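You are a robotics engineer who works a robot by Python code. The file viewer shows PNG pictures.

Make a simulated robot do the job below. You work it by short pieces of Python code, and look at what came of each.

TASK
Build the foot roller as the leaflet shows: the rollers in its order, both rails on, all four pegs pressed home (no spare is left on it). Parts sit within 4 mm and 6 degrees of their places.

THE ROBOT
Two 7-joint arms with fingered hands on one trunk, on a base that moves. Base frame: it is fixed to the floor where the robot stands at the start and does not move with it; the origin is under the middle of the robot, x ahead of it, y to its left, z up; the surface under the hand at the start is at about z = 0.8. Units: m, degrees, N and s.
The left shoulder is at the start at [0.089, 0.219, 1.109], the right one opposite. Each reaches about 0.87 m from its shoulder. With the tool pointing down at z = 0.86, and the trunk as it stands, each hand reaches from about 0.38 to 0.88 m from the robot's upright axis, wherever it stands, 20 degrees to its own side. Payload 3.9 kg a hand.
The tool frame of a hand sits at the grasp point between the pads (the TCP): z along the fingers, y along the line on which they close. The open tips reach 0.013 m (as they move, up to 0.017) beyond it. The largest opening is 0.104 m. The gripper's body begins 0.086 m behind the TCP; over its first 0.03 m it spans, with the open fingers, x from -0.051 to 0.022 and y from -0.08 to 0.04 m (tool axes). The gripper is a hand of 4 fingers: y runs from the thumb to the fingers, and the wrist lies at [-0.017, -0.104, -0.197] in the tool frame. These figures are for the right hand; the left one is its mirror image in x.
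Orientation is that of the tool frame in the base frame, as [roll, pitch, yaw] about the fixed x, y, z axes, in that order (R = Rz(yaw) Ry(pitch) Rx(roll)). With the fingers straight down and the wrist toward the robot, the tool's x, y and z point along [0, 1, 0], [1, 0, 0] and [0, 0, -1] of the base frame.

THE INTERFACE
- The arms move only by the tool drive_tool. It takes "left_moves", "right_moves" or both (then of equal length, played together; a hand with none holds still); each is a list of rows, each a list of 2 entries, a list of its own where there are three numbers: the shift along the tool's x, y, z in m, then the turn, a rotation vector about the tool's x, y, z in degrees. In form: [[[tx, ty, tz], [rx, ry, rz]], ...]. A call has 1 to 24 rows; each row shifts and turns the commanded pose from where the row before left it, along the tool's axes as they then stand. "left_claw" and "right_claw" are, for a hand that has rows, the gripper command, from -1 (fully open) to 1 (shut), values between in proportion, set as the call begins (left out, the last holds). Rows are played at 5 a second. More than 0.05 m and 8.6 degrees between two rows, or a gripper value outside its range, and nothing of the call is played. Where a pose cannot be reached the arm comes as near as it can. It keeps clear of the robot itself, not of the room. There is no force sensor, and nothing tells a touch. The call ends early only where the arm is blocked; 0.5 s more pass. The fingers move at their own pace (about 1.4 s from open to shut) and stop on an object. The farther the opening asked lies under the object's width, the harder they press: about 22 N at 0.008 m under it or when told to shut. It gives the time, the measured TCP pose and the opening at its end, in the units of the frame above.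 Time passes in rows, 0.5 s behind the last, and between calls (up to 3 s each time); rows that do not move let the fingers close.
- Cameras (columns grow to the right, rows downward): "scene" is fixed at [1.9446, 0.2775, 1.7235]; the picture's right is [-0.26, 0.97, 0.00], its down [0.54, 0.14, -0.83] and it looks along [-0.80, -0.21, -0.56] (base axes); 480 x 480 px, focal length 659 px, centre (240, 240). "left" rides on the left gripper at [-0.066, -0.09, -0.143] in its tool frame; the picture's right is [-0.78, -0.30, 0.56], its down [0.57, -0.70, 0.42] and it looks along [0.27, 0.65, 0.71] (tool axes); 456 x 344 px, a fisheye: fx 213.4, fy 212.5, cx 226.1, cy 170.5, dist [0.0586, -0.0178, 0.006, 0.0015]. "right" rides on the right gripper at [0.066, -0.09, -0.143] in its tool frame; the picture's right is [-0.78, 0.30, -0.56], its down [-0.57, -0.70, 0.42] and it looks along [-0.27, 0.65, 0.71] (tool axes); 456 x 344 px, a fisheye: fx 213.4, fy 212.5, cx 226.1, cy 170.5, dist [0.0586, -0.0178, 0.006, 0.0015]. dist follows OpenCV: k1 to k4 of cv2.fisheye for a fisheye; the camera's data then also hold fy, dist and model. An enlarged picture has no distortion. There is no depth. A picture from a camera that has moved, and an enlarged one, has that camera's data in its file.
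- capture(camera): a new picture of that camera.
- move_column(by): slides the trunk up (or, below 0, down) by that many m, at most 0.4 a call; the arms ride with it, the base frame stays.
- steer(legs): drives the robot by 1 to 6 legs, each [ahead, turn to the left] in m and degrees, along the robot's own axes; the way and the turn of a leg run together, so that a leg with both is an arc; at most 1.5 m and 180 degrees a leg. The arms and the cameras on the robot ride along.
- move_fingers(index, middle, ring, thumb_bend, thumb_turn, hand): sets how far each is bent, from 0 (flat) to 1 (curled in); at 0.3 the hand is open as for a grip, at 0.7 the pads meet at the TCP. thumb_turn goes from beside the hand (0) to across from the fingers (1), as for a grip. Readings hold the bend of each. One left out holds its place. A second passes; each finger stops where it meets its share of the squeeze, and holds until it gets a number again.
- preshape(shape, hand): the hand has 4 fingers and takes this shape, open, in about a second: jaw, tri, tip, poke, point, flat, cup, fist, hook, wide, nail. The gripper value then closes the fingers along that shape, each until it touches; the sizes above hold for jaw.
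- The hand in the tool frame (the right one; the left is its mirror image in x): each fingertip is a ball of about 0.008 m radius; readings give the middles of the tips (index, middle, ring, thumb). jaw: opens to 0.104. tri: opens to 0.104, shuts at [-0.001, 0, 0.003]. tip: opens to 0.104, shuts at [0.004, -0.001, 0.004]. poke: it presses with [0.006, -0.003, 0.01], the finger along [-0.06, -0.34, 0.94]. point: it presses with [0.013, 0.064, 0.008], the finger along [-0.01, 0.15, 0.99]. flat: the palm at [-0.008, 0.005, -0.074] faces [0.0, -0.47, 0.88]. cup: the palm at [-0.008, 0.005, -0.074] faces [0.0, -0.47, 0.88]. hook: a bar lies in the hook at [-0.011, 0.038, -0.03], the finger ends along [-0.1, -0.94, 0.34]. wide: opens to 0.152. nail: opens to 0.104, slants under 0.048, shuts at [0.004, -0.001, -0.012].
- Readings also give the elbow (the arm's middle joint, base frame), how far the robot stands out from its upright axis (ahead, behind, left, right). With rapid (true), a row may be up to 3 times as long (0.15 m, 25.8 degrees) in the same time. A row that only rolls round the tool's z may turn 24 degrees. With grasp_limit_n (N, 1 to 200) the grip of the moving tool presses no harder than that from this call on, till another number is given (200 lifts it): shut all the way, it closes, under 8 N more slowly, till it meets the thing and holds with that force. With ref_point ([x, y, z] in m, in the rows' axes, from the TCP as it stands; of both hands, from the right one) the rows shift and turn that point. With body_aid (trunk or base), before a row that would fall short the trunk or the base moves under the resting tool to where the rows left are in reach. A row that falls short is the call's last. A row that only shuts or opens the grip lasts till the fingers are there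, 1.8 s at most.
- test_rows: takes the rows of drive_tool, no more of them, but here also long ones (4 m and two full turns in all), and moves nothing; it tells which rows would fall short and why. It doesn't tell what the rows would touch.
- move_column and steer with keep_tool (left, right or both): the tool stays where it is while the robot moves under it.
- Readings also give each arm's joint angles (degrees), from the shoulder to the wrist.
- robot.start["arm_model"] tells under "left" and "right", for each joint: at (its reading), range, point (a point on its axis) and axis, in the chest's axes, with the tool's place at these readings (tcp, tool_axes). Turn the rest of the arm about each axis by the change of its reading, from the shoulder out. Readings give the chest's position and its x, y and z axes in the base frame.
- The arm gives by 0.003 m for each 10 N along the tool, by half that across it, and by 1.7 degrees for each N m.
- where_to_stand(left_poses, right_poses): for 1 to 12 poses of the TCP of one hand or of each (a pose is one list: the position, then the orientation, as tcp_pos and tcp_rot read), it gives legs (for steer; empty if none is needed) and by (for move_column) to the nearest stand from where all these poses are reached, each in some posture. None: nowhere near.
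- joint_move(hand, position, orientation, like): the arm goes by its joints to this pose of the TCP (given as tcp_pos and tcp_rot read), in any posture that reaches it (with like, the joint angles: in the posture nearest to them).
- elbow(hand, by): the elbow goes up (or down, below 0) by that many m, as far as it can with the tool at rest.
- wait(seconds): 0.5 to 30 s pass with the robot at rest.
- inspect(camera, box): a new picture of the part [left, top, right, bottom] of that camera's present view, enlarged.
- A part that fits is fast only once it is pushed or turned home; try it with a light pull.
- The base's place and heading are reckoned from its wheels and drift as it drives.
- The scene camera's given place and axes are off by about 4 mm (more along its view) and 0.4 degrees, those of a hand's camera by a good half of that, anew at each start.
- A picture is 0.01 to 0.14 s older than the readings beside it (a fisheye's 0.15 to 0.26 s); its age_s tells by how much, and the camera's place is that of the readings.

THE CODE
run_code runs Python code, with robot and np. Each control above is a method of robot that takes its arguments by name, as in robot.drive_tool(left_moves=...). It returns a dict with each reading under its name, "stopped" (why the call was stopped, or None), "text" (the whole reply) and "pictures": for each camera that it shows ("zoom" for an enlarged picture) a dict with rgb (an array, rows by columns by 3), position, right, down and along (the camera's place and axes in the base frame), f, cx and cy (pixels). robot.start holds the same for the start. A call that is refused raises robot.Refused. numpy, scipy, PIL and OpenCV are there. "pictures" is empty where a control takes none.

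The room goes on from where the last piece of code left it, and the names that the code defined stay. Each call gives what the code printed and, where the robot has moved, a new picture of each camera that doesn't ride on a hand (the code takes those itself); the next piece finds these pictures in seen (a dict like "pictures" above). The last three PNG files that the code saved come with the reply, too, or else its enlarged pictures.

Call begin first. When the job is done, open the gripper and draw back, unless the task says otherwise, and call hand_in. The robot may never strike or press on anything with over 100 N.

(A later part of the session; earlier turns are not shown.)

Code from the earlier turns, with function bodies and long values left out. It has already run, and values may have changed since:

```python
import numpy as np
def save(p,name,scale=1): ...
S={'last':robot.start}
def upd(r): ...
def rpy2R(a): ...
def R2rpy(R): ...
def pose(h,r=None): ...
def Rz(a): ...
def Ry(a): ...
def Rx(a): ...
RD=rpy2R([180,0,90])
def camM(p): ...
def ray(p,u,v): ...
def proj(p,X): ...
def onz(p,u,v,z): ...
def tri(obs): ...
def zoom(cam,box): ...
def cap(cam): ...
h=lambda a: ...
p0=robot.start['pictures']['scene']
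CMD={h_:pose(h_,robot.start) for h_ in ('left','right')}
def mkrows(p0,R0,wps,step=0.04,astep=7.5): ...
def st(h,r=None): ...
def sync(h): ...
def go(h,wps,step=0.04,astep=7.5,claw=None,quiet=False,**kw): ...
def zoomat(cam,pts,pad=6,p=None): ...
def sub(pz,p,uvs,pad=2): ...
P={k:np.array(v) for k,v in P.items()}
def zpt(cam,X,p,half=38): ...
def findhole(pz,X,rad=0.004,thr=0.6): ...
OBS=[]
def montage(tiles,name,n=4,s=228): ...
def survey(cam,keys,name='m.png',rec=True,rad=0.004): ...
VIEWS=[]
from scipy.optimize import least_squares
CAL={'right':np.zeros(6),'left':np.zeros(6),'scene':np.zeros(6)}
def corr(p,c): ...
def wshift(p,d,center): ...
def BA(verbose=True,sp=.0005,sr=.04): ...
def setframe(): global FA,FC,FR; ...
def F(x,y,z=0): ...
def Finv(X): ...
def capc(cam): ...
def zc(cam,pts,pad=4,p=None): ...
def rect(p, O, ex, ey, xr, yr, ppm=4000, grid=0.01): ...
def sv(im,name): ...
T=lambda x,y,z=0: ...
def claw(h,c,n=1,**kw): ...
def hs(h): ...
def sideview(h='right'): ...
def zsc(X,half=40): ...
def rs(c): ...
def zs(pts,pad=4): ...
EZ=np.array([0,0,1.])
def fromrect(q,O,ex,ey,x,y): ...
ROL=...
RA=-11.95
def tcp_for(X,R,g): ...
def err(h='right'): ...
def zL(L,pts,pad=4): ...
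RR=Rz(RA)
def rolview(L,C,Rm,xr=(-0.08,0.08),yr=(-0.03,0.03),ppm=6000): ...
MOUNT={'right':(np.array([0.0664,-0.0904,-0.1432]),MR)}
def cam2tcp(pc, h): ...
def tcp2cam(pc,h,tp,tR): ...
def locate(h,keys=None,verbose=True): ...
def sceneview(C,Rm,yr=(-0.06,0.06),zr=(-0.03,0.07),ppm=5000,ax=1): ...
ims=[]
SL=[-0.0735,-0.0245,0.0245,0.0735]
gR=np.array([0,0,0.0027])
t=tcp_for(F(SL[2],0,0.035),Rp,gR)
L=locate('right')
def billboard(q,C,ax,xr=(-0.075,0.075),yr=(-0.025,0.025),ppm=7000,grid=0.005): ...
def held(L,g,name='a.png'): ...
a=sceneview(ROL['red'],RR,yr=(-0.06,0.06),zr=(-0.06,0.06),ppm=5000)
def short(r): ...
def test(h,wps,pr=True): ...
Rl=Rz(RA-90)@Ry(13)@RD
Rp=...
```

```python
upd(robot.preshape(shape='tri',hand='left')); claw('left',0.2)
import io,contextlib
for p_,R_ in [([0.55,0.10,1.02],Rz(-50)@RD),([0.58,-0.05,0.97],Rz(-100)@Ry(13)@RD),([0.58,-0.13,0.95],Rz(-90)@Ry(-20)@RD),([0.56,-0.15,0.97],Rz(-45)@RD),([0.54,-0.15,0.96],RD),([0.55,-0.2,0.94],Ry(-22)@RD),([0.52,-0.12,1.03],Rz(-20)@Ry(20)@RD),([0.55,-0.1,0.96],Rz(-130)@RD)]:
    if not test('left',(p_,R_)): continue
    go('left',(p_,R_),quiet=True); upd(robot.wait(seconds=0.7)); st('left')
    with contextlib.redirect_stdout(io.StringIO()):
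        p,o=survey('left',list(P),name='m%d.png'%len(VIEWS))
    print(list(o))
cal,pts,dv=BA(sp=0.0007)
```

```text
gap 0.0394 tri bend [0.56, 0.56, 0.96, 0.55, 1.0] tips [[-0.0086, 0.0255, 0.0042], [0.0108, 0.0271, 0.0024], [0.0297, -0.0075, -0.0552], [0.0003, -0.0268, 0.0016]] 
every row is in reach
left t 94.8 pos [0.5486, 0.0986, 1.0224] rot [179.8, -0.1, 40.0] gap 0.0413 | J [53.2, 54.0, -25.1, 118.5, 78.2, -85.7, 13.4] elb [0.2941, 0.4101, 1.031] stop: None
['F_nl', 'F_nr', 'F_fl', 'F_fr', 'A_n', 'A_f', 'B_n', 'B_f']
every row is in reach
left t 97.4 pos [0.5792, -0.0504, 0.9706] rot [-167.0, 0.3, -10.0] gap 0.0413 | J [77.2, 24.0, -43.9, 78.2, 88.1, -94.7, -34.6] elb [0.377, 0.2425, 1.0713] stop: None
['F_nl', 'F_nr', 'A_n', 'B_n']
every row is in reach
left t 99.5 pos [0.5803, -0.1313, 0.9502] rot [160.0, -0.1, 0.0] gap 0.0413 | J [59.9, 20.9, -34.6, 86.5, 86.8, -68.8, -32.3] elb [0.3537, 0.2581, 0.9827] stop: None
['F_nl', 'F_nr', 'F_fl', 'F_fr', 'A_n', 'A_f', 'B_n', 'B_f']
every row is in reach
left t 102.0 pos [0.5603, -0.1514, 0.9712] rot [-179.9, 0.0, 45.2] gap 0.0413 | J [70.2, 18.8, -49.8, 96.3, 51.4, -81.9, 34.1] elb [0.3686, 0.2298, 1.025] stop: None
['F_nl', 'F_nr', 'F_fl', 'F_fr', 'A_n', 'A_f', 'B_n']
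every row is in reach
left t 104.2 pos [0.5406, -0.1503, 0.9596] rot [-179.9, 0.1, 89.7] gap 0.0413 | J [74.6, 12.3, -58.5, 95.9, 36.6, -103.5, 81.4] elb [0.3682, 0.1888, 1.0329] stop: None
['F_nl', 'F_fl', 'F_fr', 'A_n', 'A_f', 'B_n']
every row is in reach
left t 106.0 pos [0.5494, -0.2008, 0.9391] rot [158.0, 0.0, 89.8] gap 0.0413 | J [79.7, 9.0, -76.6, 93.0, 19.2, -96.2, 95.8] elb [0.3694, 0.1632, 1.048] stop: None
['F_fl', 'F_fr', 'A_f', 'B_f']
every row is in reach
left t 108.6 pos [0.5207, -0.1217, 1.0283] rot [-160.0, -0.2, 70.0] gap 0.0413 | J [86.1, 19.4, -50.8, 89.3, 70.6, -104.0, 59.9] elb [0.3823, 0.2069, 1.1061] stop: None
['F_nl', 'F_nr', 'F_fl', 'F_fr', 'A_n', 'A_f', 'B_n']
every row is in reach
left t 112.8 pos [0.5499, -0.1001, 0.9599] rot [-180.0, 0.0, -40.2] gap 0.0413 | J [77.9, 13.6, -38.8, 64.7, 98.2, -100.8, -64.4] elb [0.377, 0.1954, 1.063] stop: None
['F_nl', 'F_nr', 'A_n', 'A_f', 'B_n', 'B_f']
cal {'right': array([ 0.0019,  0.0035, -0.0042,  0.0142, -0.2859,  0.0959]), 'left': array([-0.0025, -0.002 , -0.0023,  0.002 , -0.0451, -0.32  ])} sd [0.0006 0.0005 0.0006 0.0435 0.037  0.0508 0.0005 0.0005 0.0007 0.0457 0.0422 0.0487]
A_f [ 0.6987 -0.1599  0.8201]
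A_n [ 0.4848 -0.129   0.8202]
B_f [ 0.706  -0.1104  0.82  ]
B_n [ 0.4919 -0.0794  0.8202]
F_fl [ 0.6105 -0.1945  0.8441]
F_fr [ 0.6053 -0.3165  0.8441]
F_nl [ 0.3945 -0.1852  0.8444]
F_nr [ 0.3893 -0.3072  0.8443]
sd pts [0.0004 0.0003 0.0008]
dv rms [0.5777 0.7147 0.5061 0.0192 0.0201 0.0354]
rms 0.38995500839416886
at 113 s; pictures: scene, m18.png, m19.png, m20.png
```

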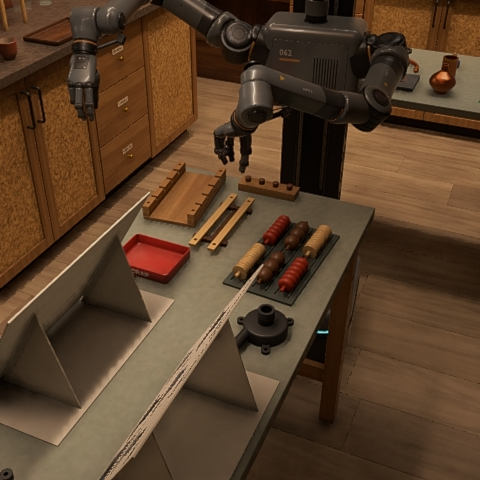

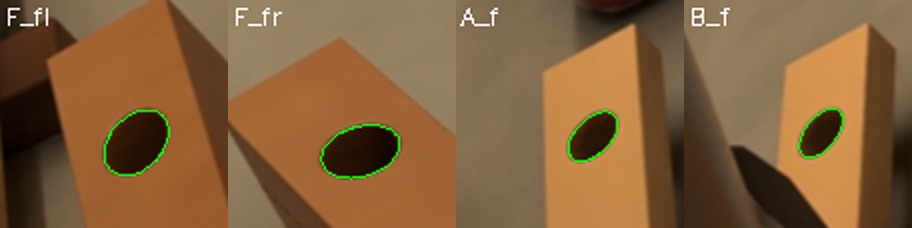

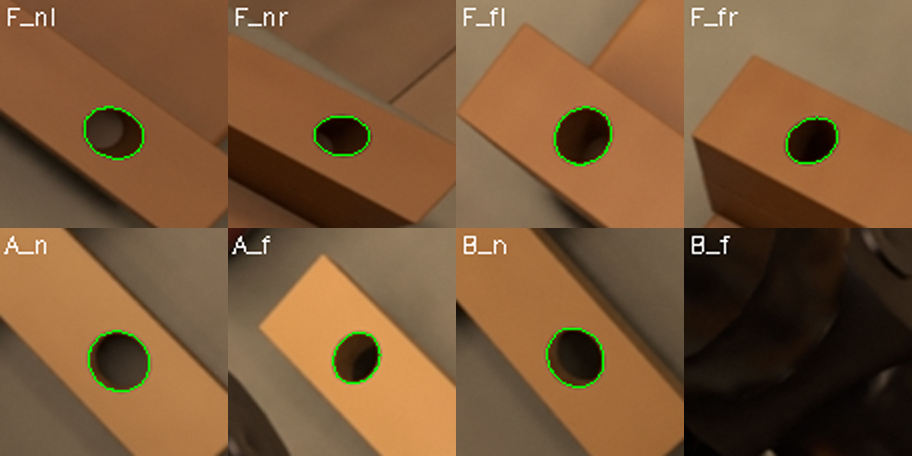

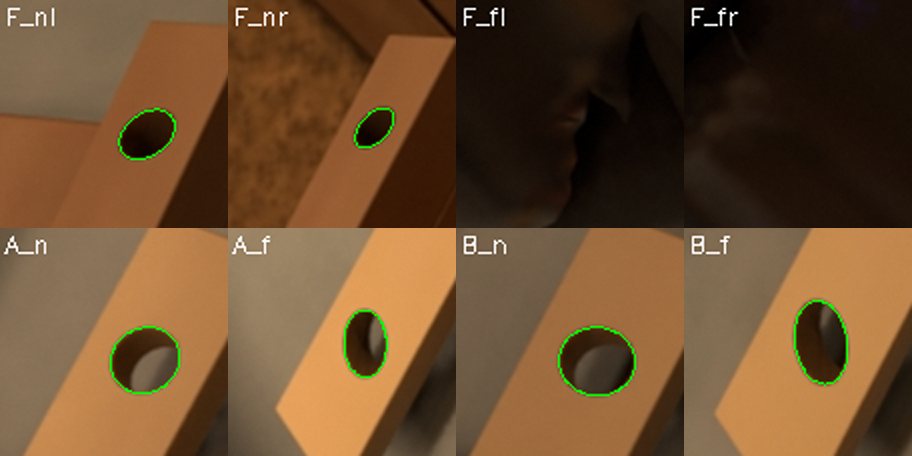

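```python
VM={}
for cam,k,m,u,v,vi in OBS: VM.setdefault(vi,(cam,m))
for h_ in ('left','right'):
    a=np.array([VIEWS[vi][1][1].T@(np.array(m['position'])-VIEWS[vi][1][0]) for vi,(c,m) in VM.items() if c==h_]); print(h_,a.mean(0)*1000,a.std(0)*1000,len(a))
def BA2(sp=.0007,sr=.04):
    keys=sorted({o[1] for o in OBS}); nv=len(VIEWS); cams=['right','left']
    def unpack(x):
        cal={c:x[6*i:6*i+6] for i,c in enumerate(cams)}
        pts={k:x[12+3*i:15+3*i] for i,k in enumerate(keys)}
        dv=x[12+3*len(keys):].reshape(nv,6); return cal,pts,dv
    def res(x):
        cal,pts,dv=unpack(x); r=[]
        for cam,k,m,u,v,vi in OBS:
            q=wshift(corr(m,cal[cam]),dv[vi],VIEWS[vi][1][0]); o,d=ray(q,u,v); w=pts[k]-o
            r+=list(np.cross(d,w)/np.linalg.norm(w)/0.0002)
        for c in cams: r+=list(cal[c]/np.array([.003]*3+[.3]*3))
        r+=list((dv/np.array([sp]*3+[sr]*3)).ravel())
        for vi,(c,m) in VM.items():
            tp,tR=VIEWS[vi][1]; r+=list((np.array(m['position'])+dv[vi][:3]-(tp+tR@MOUNT[c][0]))/0.0008)
        for g in (('F_',),('A_','B_')):
            zs_=[pts[k][2] for k in keys if k.startswith(g)]
            r+=[(z-np.mean(zs_))/0.0001 for z in zs_]
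        return np.array(r)
    x0=np.concatenate([cal['right'],cal['left']]+[pts[k] for k in keys]+[dv.ravel()])
    s=least_squares(res,x0,x_scale='jac',loss='soft_l1',f_scale=2,max_nfev=15); c_,p_,d_=unpack(s.x)
    sd=np.sqrt(np.diag(np.linalg.inv(s.jac.T@s.jac))); print(c_,sd[:15]); print(p_); return c_,p_,d_
cal,pts,dv=BA2()
CAL['right']=cal['right'].copy(); CAL['left']=cal['left'].copy()
for k in pts: P[k]=pts[k].copy()
setframe(); print(FC,FA,[np.round(Finv(P[k])*1000,2) for k in P])
s=least_squares(rs,np.zeros(6),x_scale=[.004]*3+[.4]*3); print(s.x,s.fun); CAL['scene']=s.x; pSc=corr(p0,CAL['scene'])
```

```text
left [ -65.908   -90.0442 -141.6398] [0.6931 0.8039 0.8475] 9
right [  66.8821  -90.6442 -143.1365] [0.992  0.9435 0.9068] 11
{'right': array([ 0.0013,  0.0034, -0.0042,  0.005 , -0.2608,  0.1238]), 'left': array([-0.0022, -0.0015, -0.0015,  0.0306, -0.0415, -0.2884])} [0.0004 0.0004 0.0005 0.0353 0.03   0.0412 0.0004 0.0004 0.0005 0.0379 0.0341 0.0392 0.0003 0.0003 0.0006]
{'A_f': array([ 0.6984, -0.1598,  0.8203]), 'A_n': array([ 0.4847, -0.1288,  0.8203]), 'B_f': array([ 0.7057, -0.1104,  0.8202]), 'B_n': array([ 0.4919, -0.0793,  0.8203]), 'F_fl': array([ 0.6103, -0.1943,  0.8442]), 'F_fr': array([ 0.605 , -0.3161,  0.8442]), 'F_nl': array([ 0.3945, -0.185 ,  0.8444]), 'F_nr': array([ 0.3892, -0.3068,  0.8443])}
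[ 0.4997 -0.2505  0.8443] -2.477308779954651 [array([-107.98,   60.99,    0.08]), array([-108.  ,  -60.99,    0.05]), array([107.99,  60.99,  -0.04]), array([107.98, -60.99,  -0.09]), array([-20.26, 120.98, -24.01]), array([194.61,  99.21, -24.01]), array([-15.2 , 170.76, -24.02]), array([199.72, 148.94, -24.08])]
[ 0.0011 -0.0021  0.0015 -0.2658  0.0707 -0.4218] [-0.003  -0.0173 -0.1567  0.172  -0.1141 -0.0235 -0.0947  0.1615  0.015   0.0337  0.1035 -0.3652  0.2121  0.1267  0.042  -0.0738  0.2866 -0.5158  0.1878
 -0.6645  0.1766 -1.0544]
at 113 s; pictures: none, as the robot has not moved
```

```python
for k in ROL: ROL[k][2]=0.8278
ROL['red'][:2]=[0.6152,0.0220]
G0=np.array([0.0005,0,0.003])
t=tcp_for(ROL['red']+[0,0,-0.003],Rl,G0)
go('left',[([0.58,-0.04,0.96],Rl),(t+[0,0,0.06],Rl)],step=0.03); upd(robot.wait(seconds=0.5)); hs('left')
L=locate('left'); print('to target',(t-L['p'])*1000)
sv(rolview(L,ROL['red'],RR,yr=(-0.03,0.08)),'a.png')
C=ROL['red']+RR[:,0]*0.0658
sv(sceneview(C,RR,yr=(-0.03,0.12),zr=(-0.02,0.03),ppm=7000),'b.png'); save(L['cap'],'r.png',2)
```

```text
left t 115.0 pos [0.6148, 0.02, 0.8877] rot [-167.0, 0.3, -12.0] gap 0.0413 | J [68.7, 28.1, -45.1, 74.8, 85.9, -91.4, -48.4] elb [0.3654, 0.2752, 1.0345] stop: None
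   err mm [ 0.2289 -1.4433 -0.0231] deg [ 0.0622  0.2935 -0.05  ]
gap 0.0413 tri bend [0.54, 0.54, 0.95, 0.54, 1.0] tips [[-0.009, 0.0288, 0.0047], [0.0112, 0.0288, 0.004], [0.0299, -0.0071, -0.0536], [0.0007, -0.0288, 0.0026]] 
locate ['F_nl', 'F_fl', 'F_fr', 'A_n', 'B_n'] d [ 0.42 -0.64  1.61 -0.03  0.04  0.02] maxres 1.3
   vision-cmd [ 0.8 -0.8 -0.2] [ 0.17  0.3  -0.06]  reading-cmd [ 0.7 -1.2  0.5] [ 0.16  0.27 -0.05]
to target [ -0.8426   0.8056 -59.7508]
at 115 s; pictures: scene, a.png, b.png, r.png
```

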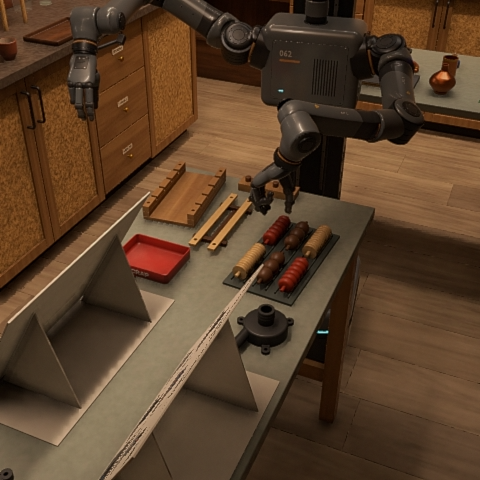

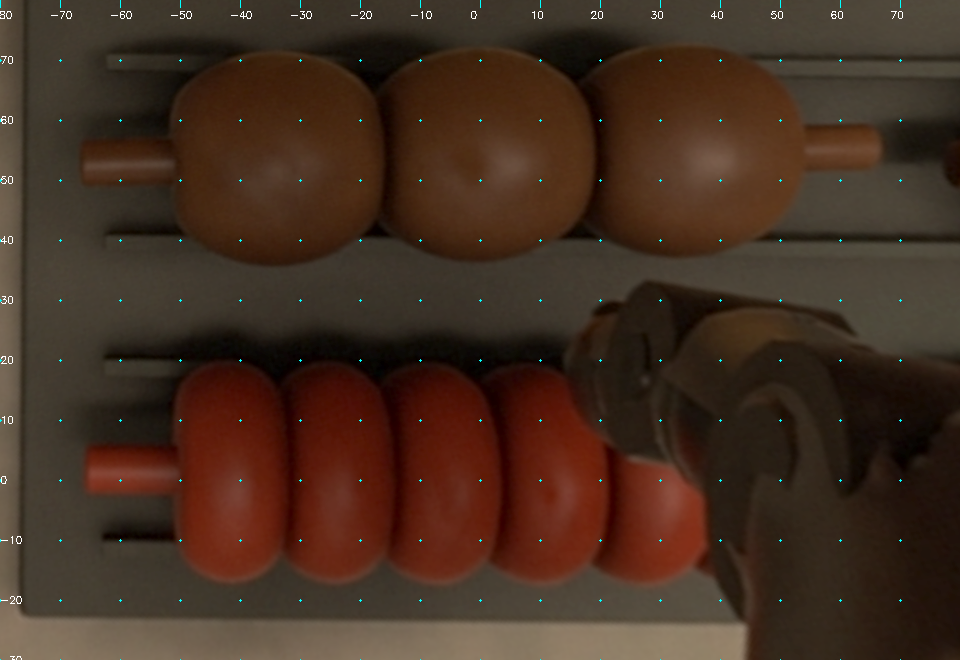

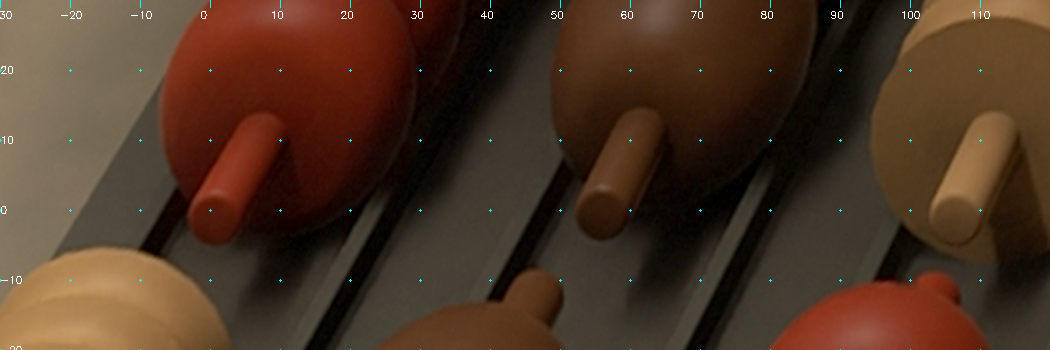

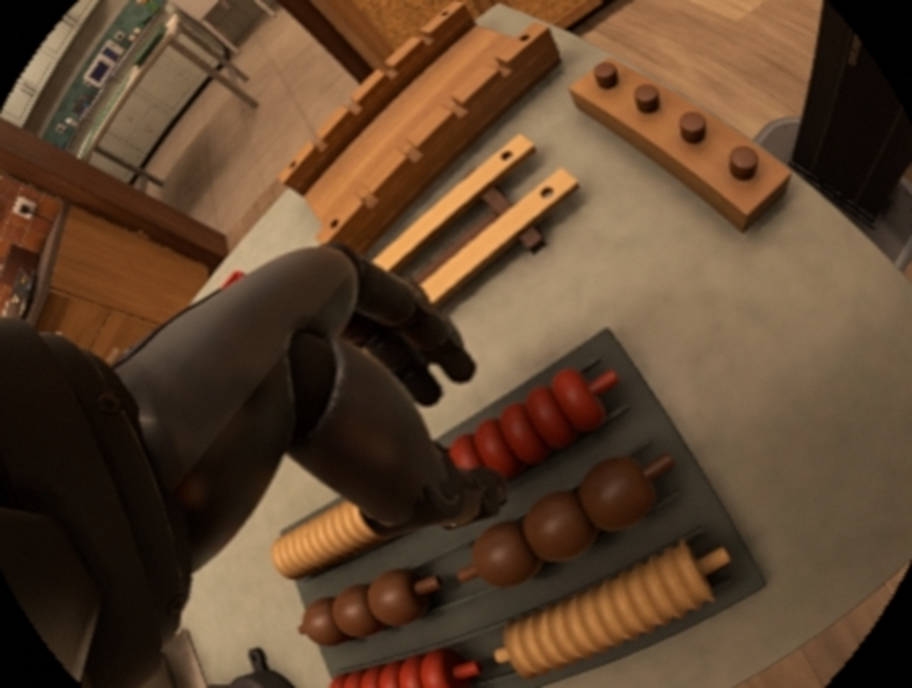

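```python
ROL['red']=ROL['red']+RR@np.array([0,0.0015,-0.0005])
t=tcp_for(ROL['red']+RR@np.array([0,-0.0012,-0.003]),Rl,G0)
e=L['e']
go('left',(t-e+[0,0,0.02],Rl),step=0.012,claw=0.22,quiet=True); upd(robot.wait(seconds=0.5))
L=locate('left'); print('to target',(t-L['p'])*1000); e=L['e']
go('left',(t-e,Rl),step=0.004); upd(robot.wait(seconds=0.5)); hs('left')
L=locate('left'); print('to target',(t-L['p'])*1000)
a=sceneview(ROL['red'],RR,yr=(-0.06,0.06),zr=(-0.06,0.04),ppm=5000)
claw('left',1.0,grasp_limit_n=7); upd(robot.wait(seconds=0.5)); hs('left'); st('left')
b=sceneview(ROL['red'],RR,yr=(-0.06,0.06),zr=(-0.06,0.04),ppm=5000)
sv(np.hstack([a,b]),'b.png')
def toolcam(h,q): return tcp2cam(q,h,np.zeros(3),np.eye(3))
PT={h_:toolcam(h_,cap(h_)) for h_ in ('left','right')}
def ztool(h,pts,pad=4): return toolcam(h,zoomat(h,pts,pad=pad,p=PT[h]))
def inhand(h,g=np.array([0,0,0.0]),ppm=7000):
    sx=1 if h=='right' else -1
    q=ztool(h,[g+[sx*0.07,0,0],g+[-sx*0.01,0,0],g+[sx*0.04,0.025,-0.015],g+[sx*0.04,-0.025,0.015]])
    v=np.array(q['position'])-g; v[0]=0; v/=np.linalg.norm(v); up=np.array([0,-v[2],v[1]])
    return rect(q,g,np.array([sx,0,0.]),up,(-0.02,0.075),(-0.025,0.025),ppm=ppm,grid=0.005)
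sv(inhand('left'),'a.png')
```

```text
locate ['F_fl', 'A_n', 'B_n'] d [-0.35 -0.53  0.59  0.    0.03  0.02] maxres 0.8
   vision-cmd [ 0.4 -1.1 -1. ] [ 0.11  0.29 -0.02]  reading-cmd [-0.4 -2.3  0. ] [ 0.16  0.27 -0.05]
to target [  0.4588   0.3157 -19.2387]
left t 118.6 pos [0.615, 0.0226, 0.8278] rot [-166.9, 0.4, -12.0] gap 0.0412 | J [64.8, 27.2, -48.7, 73.2, 83.8, -86.0, -51.5] elb [0.3601, 0.278, 1.0126] stop: None
   err mm [ 0.7506 -0.2581 -0.4336] deg [ 0.1808  0.3705 -0.0503]
gap 0.0412 tri bend [0.55, 0.54, 0.95, 0.53, 1.0] tips [[-0.0092, 0.0283, 0.0034], [0.0112, 0.0288, 0.004], [0.0299, -0.0071, -0.0536], [0.0007, -0.0288, 0.0026]] 
locate ['F_fl', 'F_fr', 'A_n', 'B_n'] d [ 0.29  0.47  1.05 -0.03  0.01  0.  ] maxres 1.0
   vision-cmd [ 1.1 -0.7 -0.8] [ 0.16  0.31 -0.05]  reading-cmd [ 0.8 -0.3 -0.3] [ 0.16  0.27 -0.05]
to target [-0.7209 -0.407  -0.2531]
gap 0.0326 tri bend [0.58, 0.58, 0.96, 0.56, 1.0] tips [[-0.009, 0.0231, 0.0035], [0.0105, 0.024, 0.0044], [0.0296, -0.007, -0.0556], [-0.0003, -0.025, 0.0036]] 
gap 0.0311 tri bend [0.58, 0.58, 0.99, 0.58, 1.0] tips [[-0.009, 0.0231, 0.0035], [0.011, 0.0229, 0.0038], [0.0304, -0.0069, -0.06], [-0.0003, -0.025, 0.0036]] 
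left t 120.5 pos [0.6149, 0.0224, 0.8281] rot [-167.1, 0.3, -12.0] gap 0.0311 | J [64.8, 27.2, -48.7, 73.2, 83.8, -86.0, -51.5] elb [0.3601, 0.278, 1.0126] stop: None
at 121 s; pictures: scene, b.png, a.png
```

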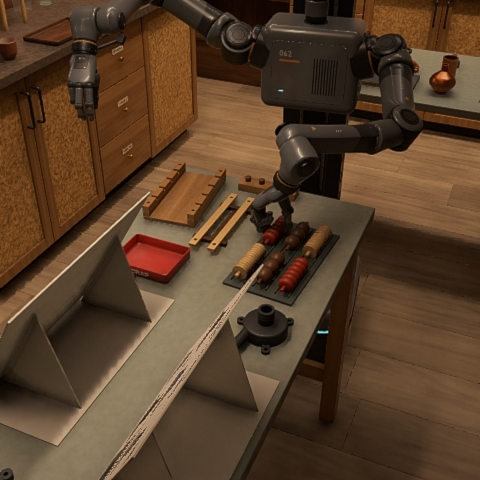

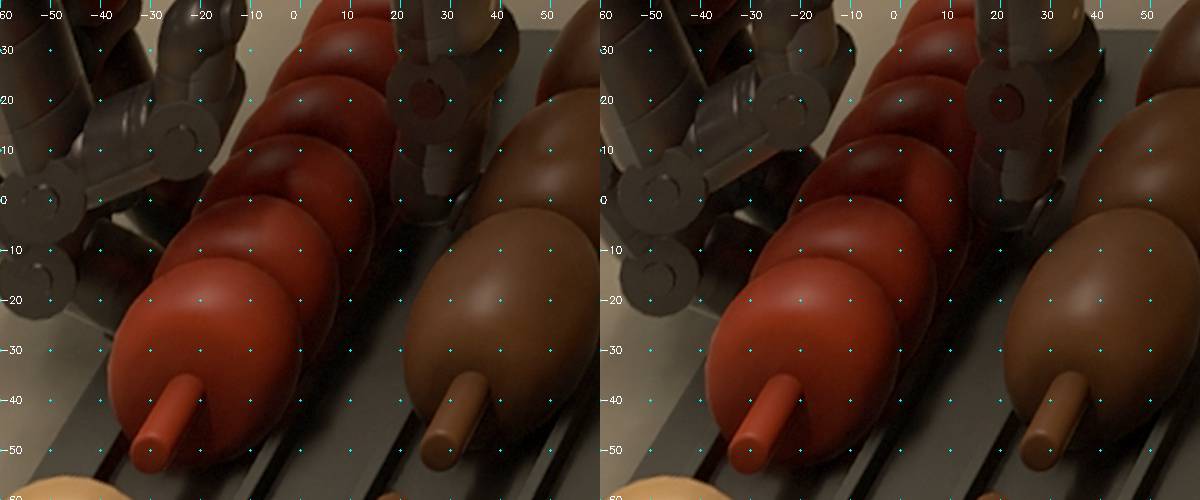

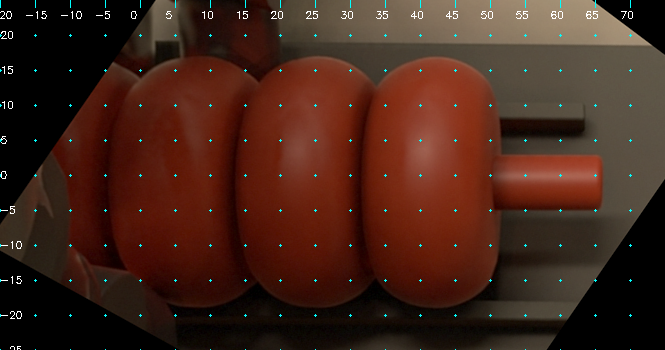

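```python
ims=[inhand('left',ppm=5000)]
go('left',(CMD['left'][0]+[0,0,0.008],None),step=0.002); hs('left'); ims.append(inhand('left',ppm=5000))
for i in range(4):
    upd(robot.wait(seconds=2)); hs('left'); ims.append(inhand('left',ppm=5000))
sv(np.vstack([np.hstack(ims[:2]),np.hstack(ims[2:4]),np.hstack(ims[4:])]),'a.png')
sv(sceneview(ROL['red'],RR,yr=(-0.06,0.06),zr=(-0.06,0.04),ppm=5000),'b.png')
```

```text
left t 121.8 pos [0.6165, 0.0212, 0.8355] rot [-166.8, 0.3, -12.1] gap 0.031 | J [65.3, 27.4, -48.3, 73.4, 84.1, -86.7, -51.1] elb [0.3567, 0.2773, 1.0161] stop: None
   err mm [ 2.2506 -1.6581 -0.7336] deg [ 0.2581  0.2517 -0.1505]
gap 0.031 tri bend [0.58, 0.58, 1.0, 0.58, 1.0] tips [[-0.009, 0.0231, 0.0035], [0.011, 0.0229, 0.0038], [0.0297, -0.0059, -0.0634], [-0.0003, -0.025, 0.0036]] 
gap 0.031 tri bend [0.58, 0.58, 1.0, 0.58, 1.0] tips [[-0.009, 0.0231, 0.0035], [0.011, 0.0229, 0.0038], [0.0297, -0.0059, -0.0634], [-0.0003, -0.025, 0.0036]] 
gap 0.031 tri bend [0.58, 0.58, 1.0, 0.58, 1.0] tips [[-0.009, 0.0231, 0.0035], [0.011, 0.0229, 0.0038], [0.0297, -0.0059, -0.0634], [-0.0003, -0.025, 0.0036]] 
gap 0.031 tri bend [0.58, 0.58, 1.0, 0.58, 1.0] tips [[-0.009, 0.0231, 0.0035], [0.011, 0.0229, 0.0038], [0.0297, -0.0059, -0.0634], [-0.0003, -0.025, 0.0036]] 
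gap 0.0315 tri bend [0.58, 0.58, 1.0, 0.58, 1.0] tips [[-0.009, 0.0231, 0.0035], [0.011, 0.0229, 0.0038], [0.0294, -0.0051, -0.064], [-0.0003, -0.025, 0.0036]]
at 130 s; pictures: scene, a.png, b.png
```

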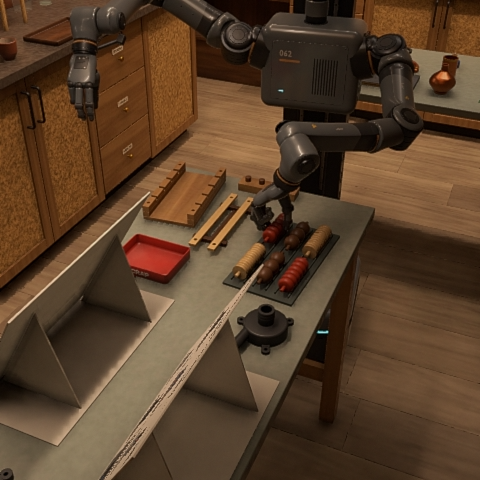

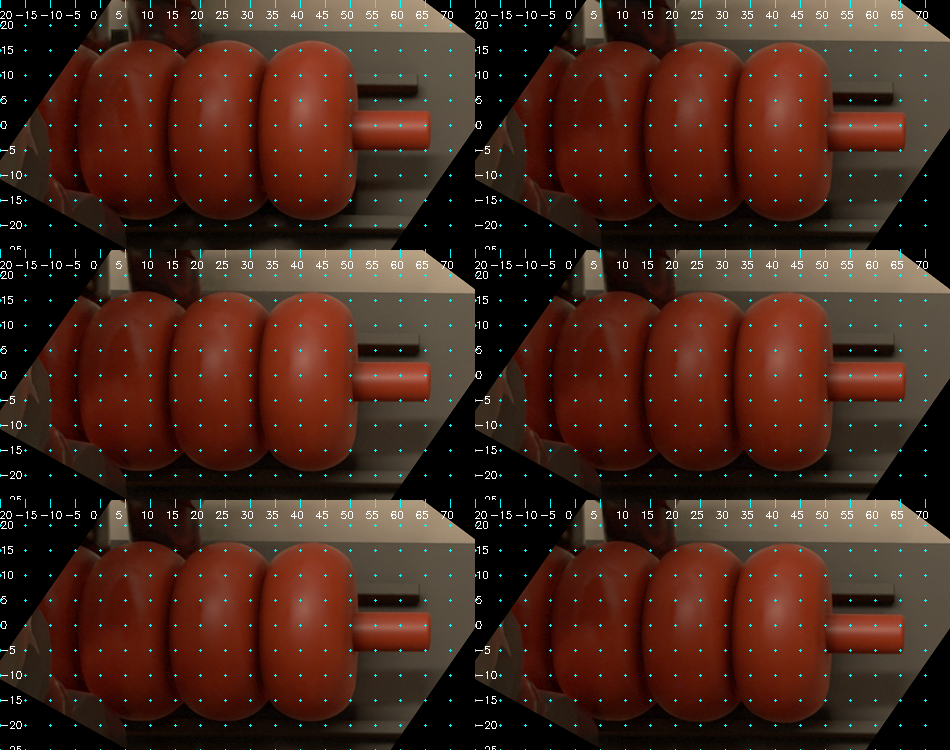

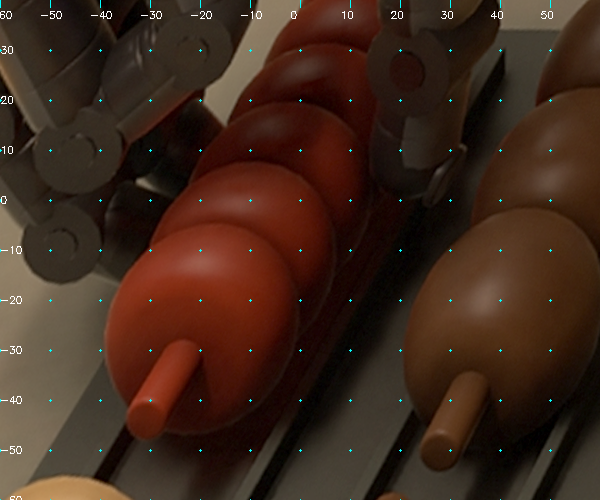

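```python
ims=[inhand('left',ppm=5000)]
b=CMD['left'][0].copy()
for i in range(3):
    go('left',[(b+[0,0,0.016],None),(b,None)],step=0.016,quiet=True); hs('left'); ims.append(inhand('left',ppm=5000))
sv(np.vstack([np.hstack(ims[:2]),np.hstack(ims[2:4])]),'a.png')
```

```text
gap 0.0315 tri bend [0.58, 0.58, 1.0, 0.58, 1.0] tips [[-0.009, 0.0231, 0.0035], [0.011, 0.0229, 0.0038], [0.0294, -0.0051, -0.064], [-0.0003, -0.025, 0.0036]] 
gap 0.0319 tri bend [0.58, 0.58, 1.0, 0.57, 1.0] tips [[-0.009, 0.0231, 0.0035], [0.011, 0.0229, 0.0038], [0.0294, -0.0051, -0.064], [-0.0013, -0.0247, 0.003]] 
gap 0.0319 tri bend [0.58, 0.58, 1.0, 0.57, 1.0] tips [[-0.009, 0.0231, 0.0035], [0.011, 0.0229, 0.0038], [0.0294, -0.0051, -0.064], [-0.0013, -0.0247, 0.003]]
at 132 s; pictures: scene, a.png
```

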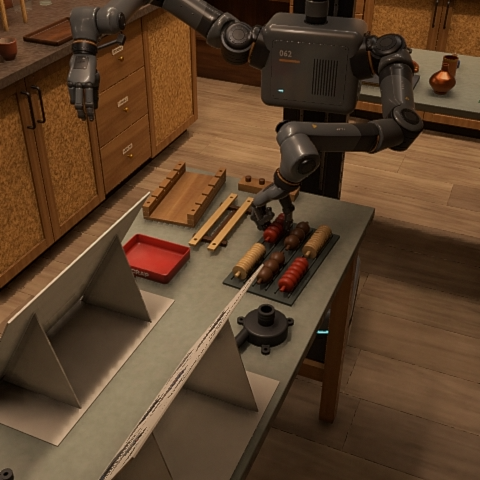

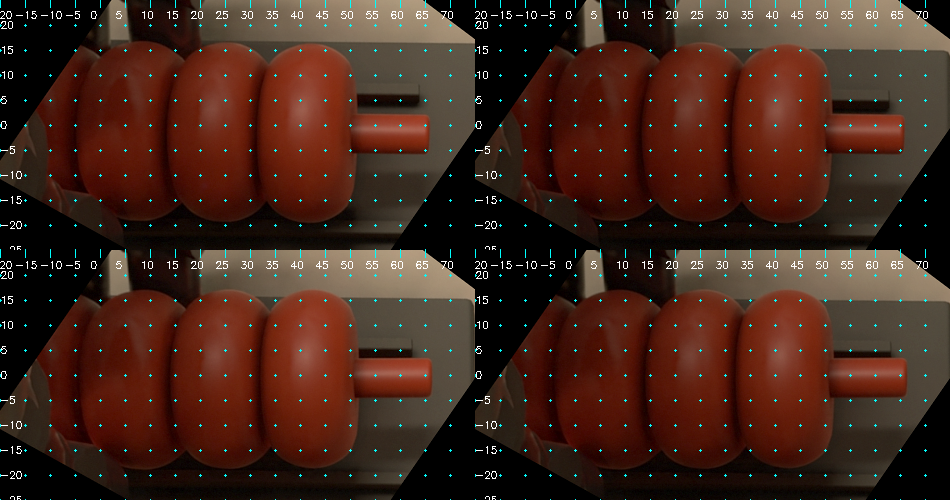

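```python
def holding(h,lo=0.022):
    g=S['last'][h+'_finger_gap']
    if g<lo: raise SystemExit('LOST gap %.4f'%g)
go('left',([CMD['left'][0][0],CMD['left'][0][1],0.882],None),step=0.008,quiet=True); hs('left'); holding('left')
ims=[inhand('left',ppm=5000)]
gR=np.array([0,-0.0005,0.0]); Rp=Rz(FA)@RD
t=tcp_for(F(SL[2],0,0.038),Rp,gR)
pm=(t+CMD['left'][0])/2; Rm_=Rz(-50)@Ry(6)@RD
go('left',(pm,Rm_),step=0.015,astep=4,quiet=True); hs('left'); holding('left')
go('left',(t,Rp),step=0.015,astep=4); hs('left'); holding('left')
upd(robot.wait(seconds=0.5))
L=locate('left')
def held(L,g,name='a.png'):
    sx=1 if L['h']=='right' else -1
    C=L['p']+L['R']@g; ax=L['R'][:,0]; 
    q=zL(L,[C+sx*ax*0.075,C-sx*ax*0.01,C+sx*ax*0.04+L['R']@[0,0.025,-0.015],C+sx*ax*0.04-L['R']@[0,0.025,-0.015]])
    if ax[1]<0: ax=-ax
    a,u1=billboard(q,C,ax)
    q2=zs([C+ax*0.075,C-ax*0.075]); b,u2=billboard(q2,C,ax)
    sv(np.vstack([a,b]),name); print('C in frame',Finv(C)*1000,'ax',ax@FR,'up1',u1,'up2',u2); return dict(C=C,ax=ax,q=q,q2=q2,u1=u1,u2=u2)
H=held(L,gR); save(L['cap'],'r.png',2)
```

```text
gap 0.0323 tri bend [0.58, 0.58, 1.0, 0.56, 1.0] tips [[-0.009, 0.0231, 0.0035], [0.011, 0.0229, 0.0038], [0.0294, -0.0051, -0.064], [0.0002, -0.0253, 0.0025]] 
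gap 0.0323 tri bend [0.58, 0.58, 1.0, 0.56, 1.0] tips [[-0.009, 0.0231, 0.0035], [0.011, 0.0229, 0.0038], [0.0294, -0.0051, -0.064], [0.0002, -0.0253, 0.0025]] 
left t 140.1 pos [0.5247, -0.2533, 0.8809] rot [-179.8, 0.0, 87.2] gap 0.0323 | J [74.4, -5.9, -66.3, 73.9, 29.6, -92.7, 83.3] elb [0.3384, 0.1046, 1.0157] stop: None
   err mm [-0.0097 -1.672  -1.373 ] deg [ 0.0092  0.1998 -0.3227]
gap 0.0323 tri bend [0.58, 0.58, 1.0, 0.56, 1.0] tips [[-0.009, 0.0231, 0.0035], [0.011, 0.0229, 0.0038], [0.0294, -0.0051, -0.064], [0.0002, -0.0253, 0.0025]] 
locate ['F_nr', 'F_fr', 'A_n', 'B_n'] d [-0.24 -1.7   1.68 -0.03 -0.01 -0.26] maxres 0.9
   vision-cmd [ 0.4 -1.9 -3.2] [ 0.01  0.17 -0.09]  reading-cmd [ 0.1 -1.9 -1.8] [0.   0.1  0.28]
C in frame [24.9981 -1.8488 34.7693] ax [ 0.0016  1.     -0.    ] up1 [ 0.8545 -0.0384  0.5181] up2 [-0.5185  0.0233  0.8548]
at 141 s; pictures: scene, a.png, r.png
```

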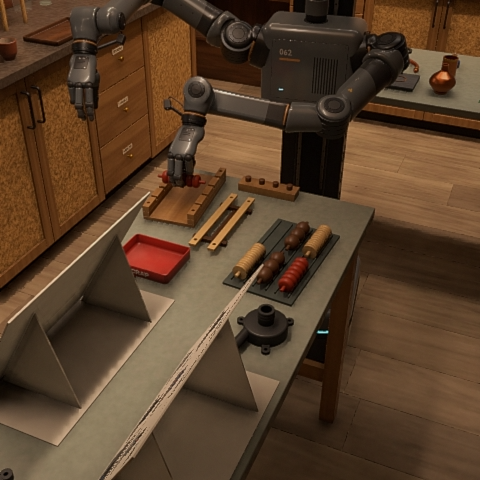

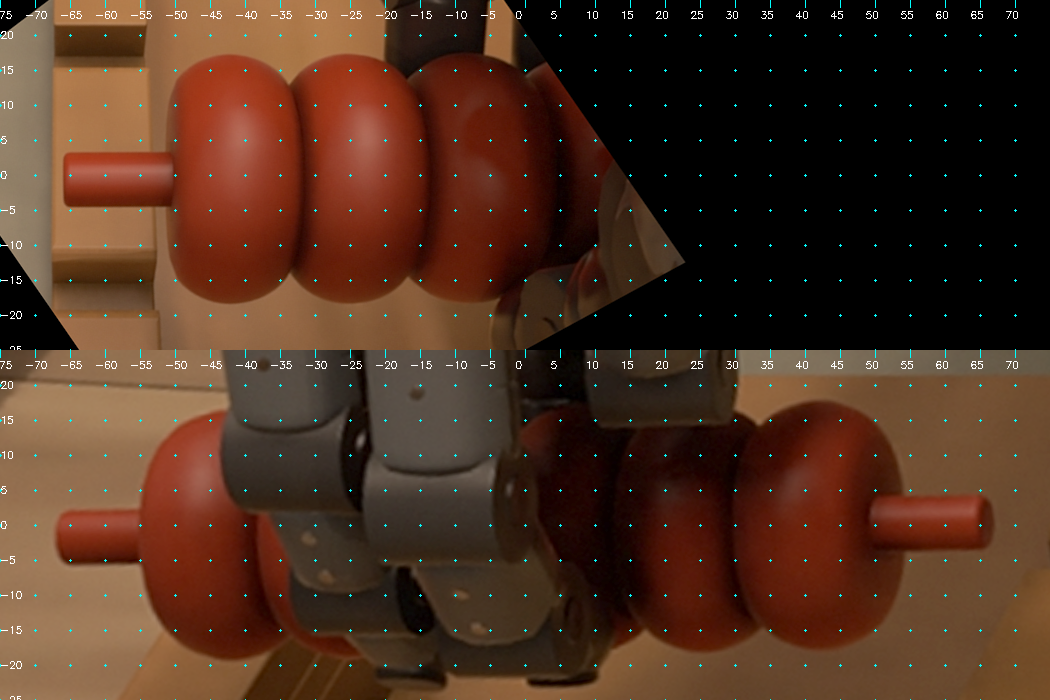

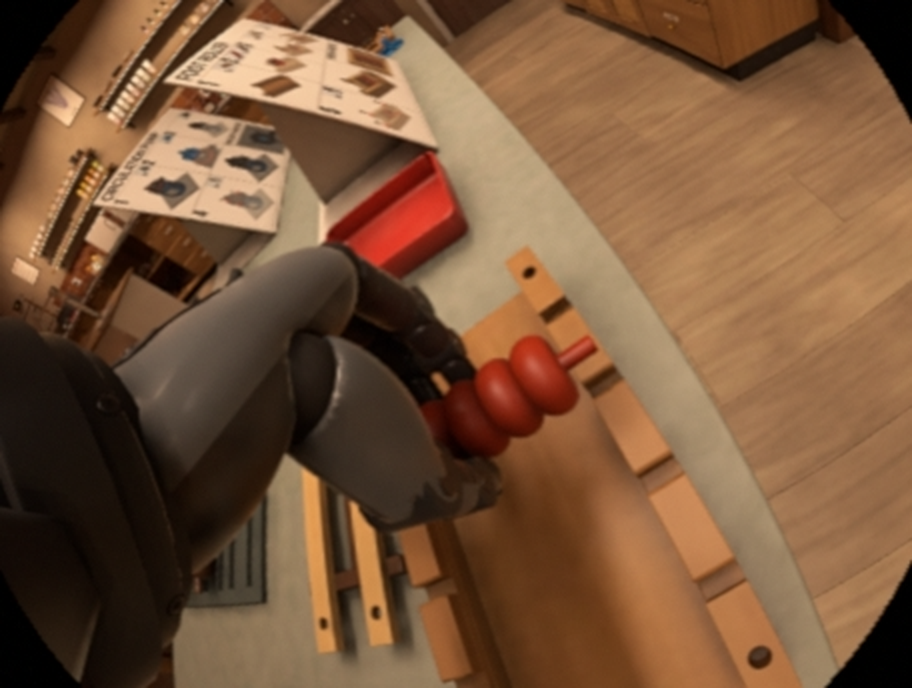

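```python
SL=[-0.0738,-0.0246,0.0246,0.0738]
gR=np.array([0,-0.0003,0.0006])
def servo(h,L,g,target,Rn=None,step=0.005,**kw):
    # bring tool point g (true place from L) to target, keeping the present command error
    Rn=CMD[h][1] if Rn is None else Rn
    cur=L['p']+L['R']@g; c=CMD[h][0]+CMD[h][1]@g+(target-cur)
    return go(h,(c-Rn@g,Rn),step=step,quiet=True,**kw)
Rp=Rz(FA)@Rx(-0.9)@RD
servo('left',L,gR,F(SL[2],0,0.017),Rp); upd(robot.wait(seconds=0.5)); hs('left')
L=locate('left'); H=held(L,gR)
```

```text
gap 0.0323 tri bend [0.58, 0.58, 1.0, 0.56, 1.0] tips [[-0.009, 0.0231, 0.0035], [0.011, 0.0229, 0.0038], [0.0294, -0.0051, -0.064], [0.0002, -0.0253, 0.0025]] 
locate ['F_nr', 'F_fr', 'A_n', 'B_n'] d [-0.68 -1.84  0.1  -0.01 -0.    0.01] maxres 0.3
   vision-cmd [ 1.4 -0.9 -1.5] [-0.12  0.18  0.26]  reading-cmd [ 3.1 -0.7  0.1] [0.01 0.3  0.17]
C in frame [25.5429  0.9888 18.6902] ax [-0.0045  0.9998 -0.018 ] up1 [ 0.8555 -0.0238  0.5173] up2 [-0.5289  0.0358  0.8479]
at 142 s; pictures: scene, a.png
```

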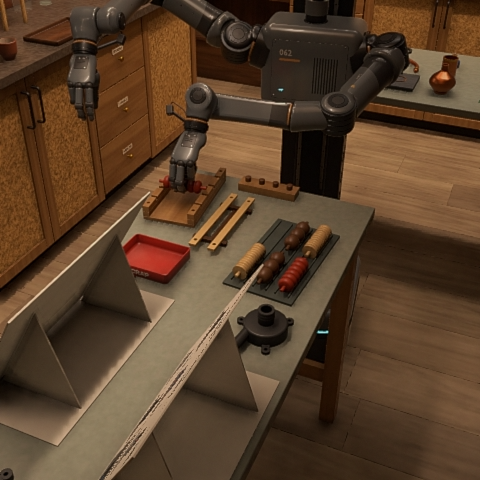

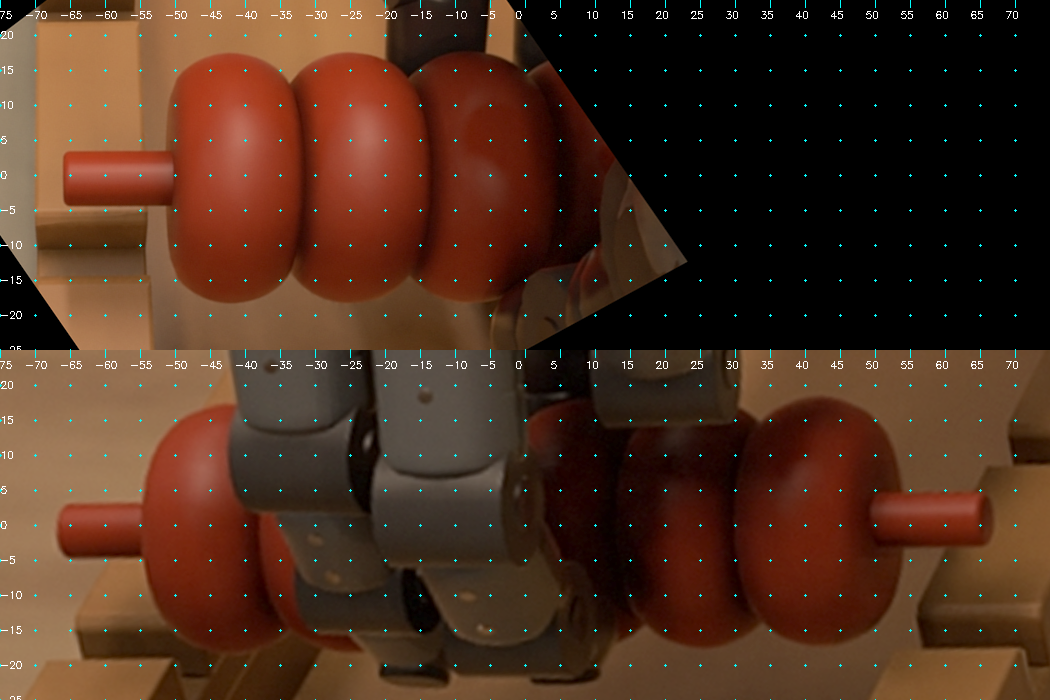

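```python
for z in (0.011,0.004,-0.003):
    servo('left',L,gR,F(SL[2],0,z),step=0.0025); upd(robot.wait(seconds=0.5))
    L=locate('left'); print(Finv(L['p']+L['R']@gR)*1000, S['last']['left_finger_gap'])
H=held(L,gR)
```

```text
locate ['F_nr', 'F_fr', 'A_n', 'B_n'] d [-0.66 -0.8   1.34 -0.06 -0.03  0.06] maxres 1.2
   vision-cmd [ 1.2 -0.4 -2.4] [-0.17  0.33  0.25]  reading-cmd [ 1.8 -0.1 -1.4] [0.01 0.3  0.17]
[24.3841  0.4913 10.1358] 0.0323
locate ['F_fr', 'A_n', 'B_n'] d [-0.17 -1.26  1.55 -0.02 -0.01  0.03] maxres 0.5
   vision-cmd [ 1.3 -0.4 -2.4] [-0.16  0.29  0.28]  reading-cmd [ 0.5  0.1 -1.1] [0.01 0.3  0.17]
[24.6759 -0.0283  4.0077] 0.0319
locate ['F_fr', 'A_n', 'B_n'] d [-0.03 -2.09  1.02 -0.01 -0.01  0.01] maxres 0.5
   vision-cmd [ 1.7 -1.3 -2.6] [-0.1   0.29  0.32]  reading-cmd [ 2.4 -0.4 -1.6] [0.01 0.3  0.17]
[25.096  -0.7975 -3.1522] 0.0319
C in frame [25.096  -0.7975 -3.1522] ax [-0.0057  0.9998 -0.0177] up1 [ 0.8565 -0.023   0.5156] up2 [-0.538   0.0351  0.8422]
at 147 s; pictures: scene, a.png
```

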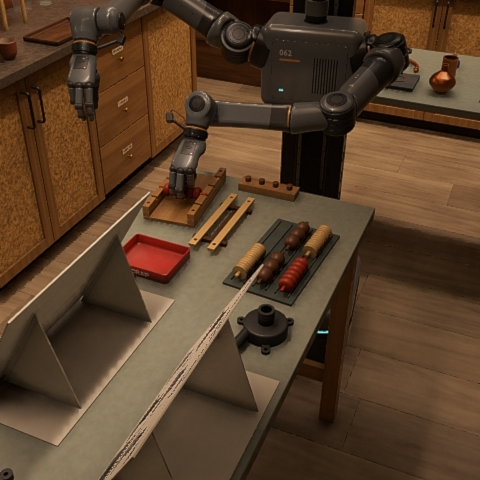

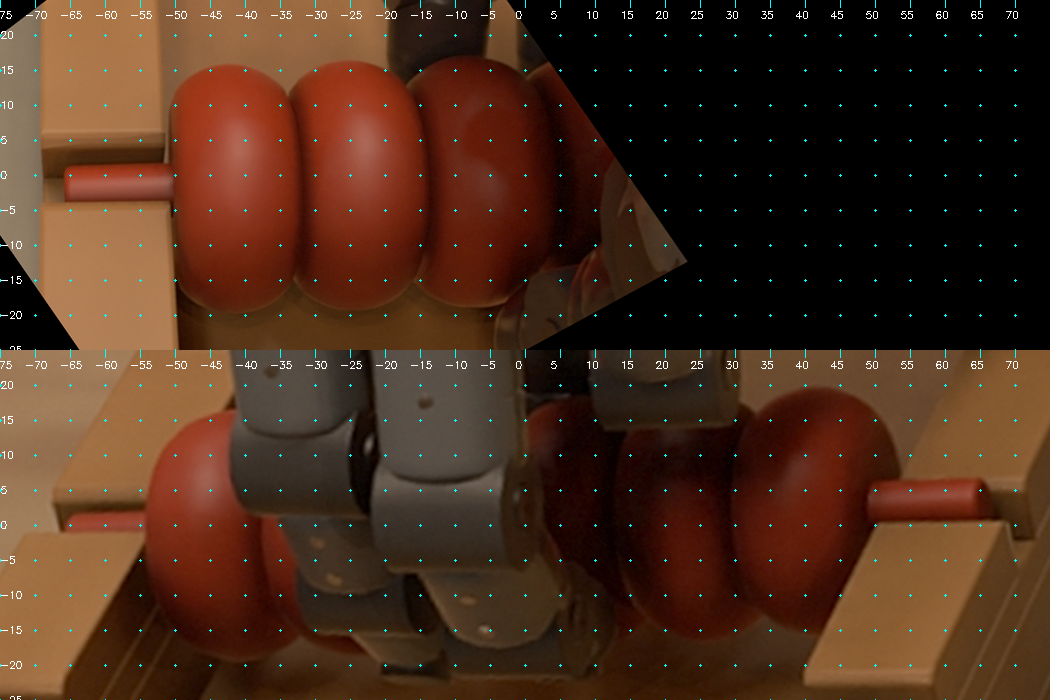

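```python
LR=locate('right'); save(LR['cap'],'r.png',2)
def slotview(L,xs,side,half=0.02):
    q=zL(L,[F(xs-half,side*0.06,0),F(xs+half,side*0.06,0),F(xs,side*0.035,0),F(xs,side*0.075,0)])
    return rect(q,FC,FR[:,0],FR[:,1],(xs-half,xs+half),(side*0.055-0.02,side*0.055+0.02),ppm=10000,grid=0.005)[:400,:400]
sv(np.hstack([slotview(LR,SL[2],1),slotview(LR,SL[2],-1),slotview(L,SL[2],-1)]),'a.png')
q=zs([F(SL[2],0.04,0),F(SL[2],0.08,0)],pad=6); save(q,'b.png',2)
```

```text
locate ['F_nr', 'F_fr', 'A_f', 'B_f'] d [ 0.53  0.2   0.54  0.04 -0.03  0.02] maxres 0.5
   vision-cmd [ 0.4 -0.5 -0.4] [-0.07  0.08  0.01]  reading-cmd [ 0.2 -2.4 -0.6] [-0.12  0.08 -0.1 ]
at 147 s; pictures: r.png, a.png, b.png
```

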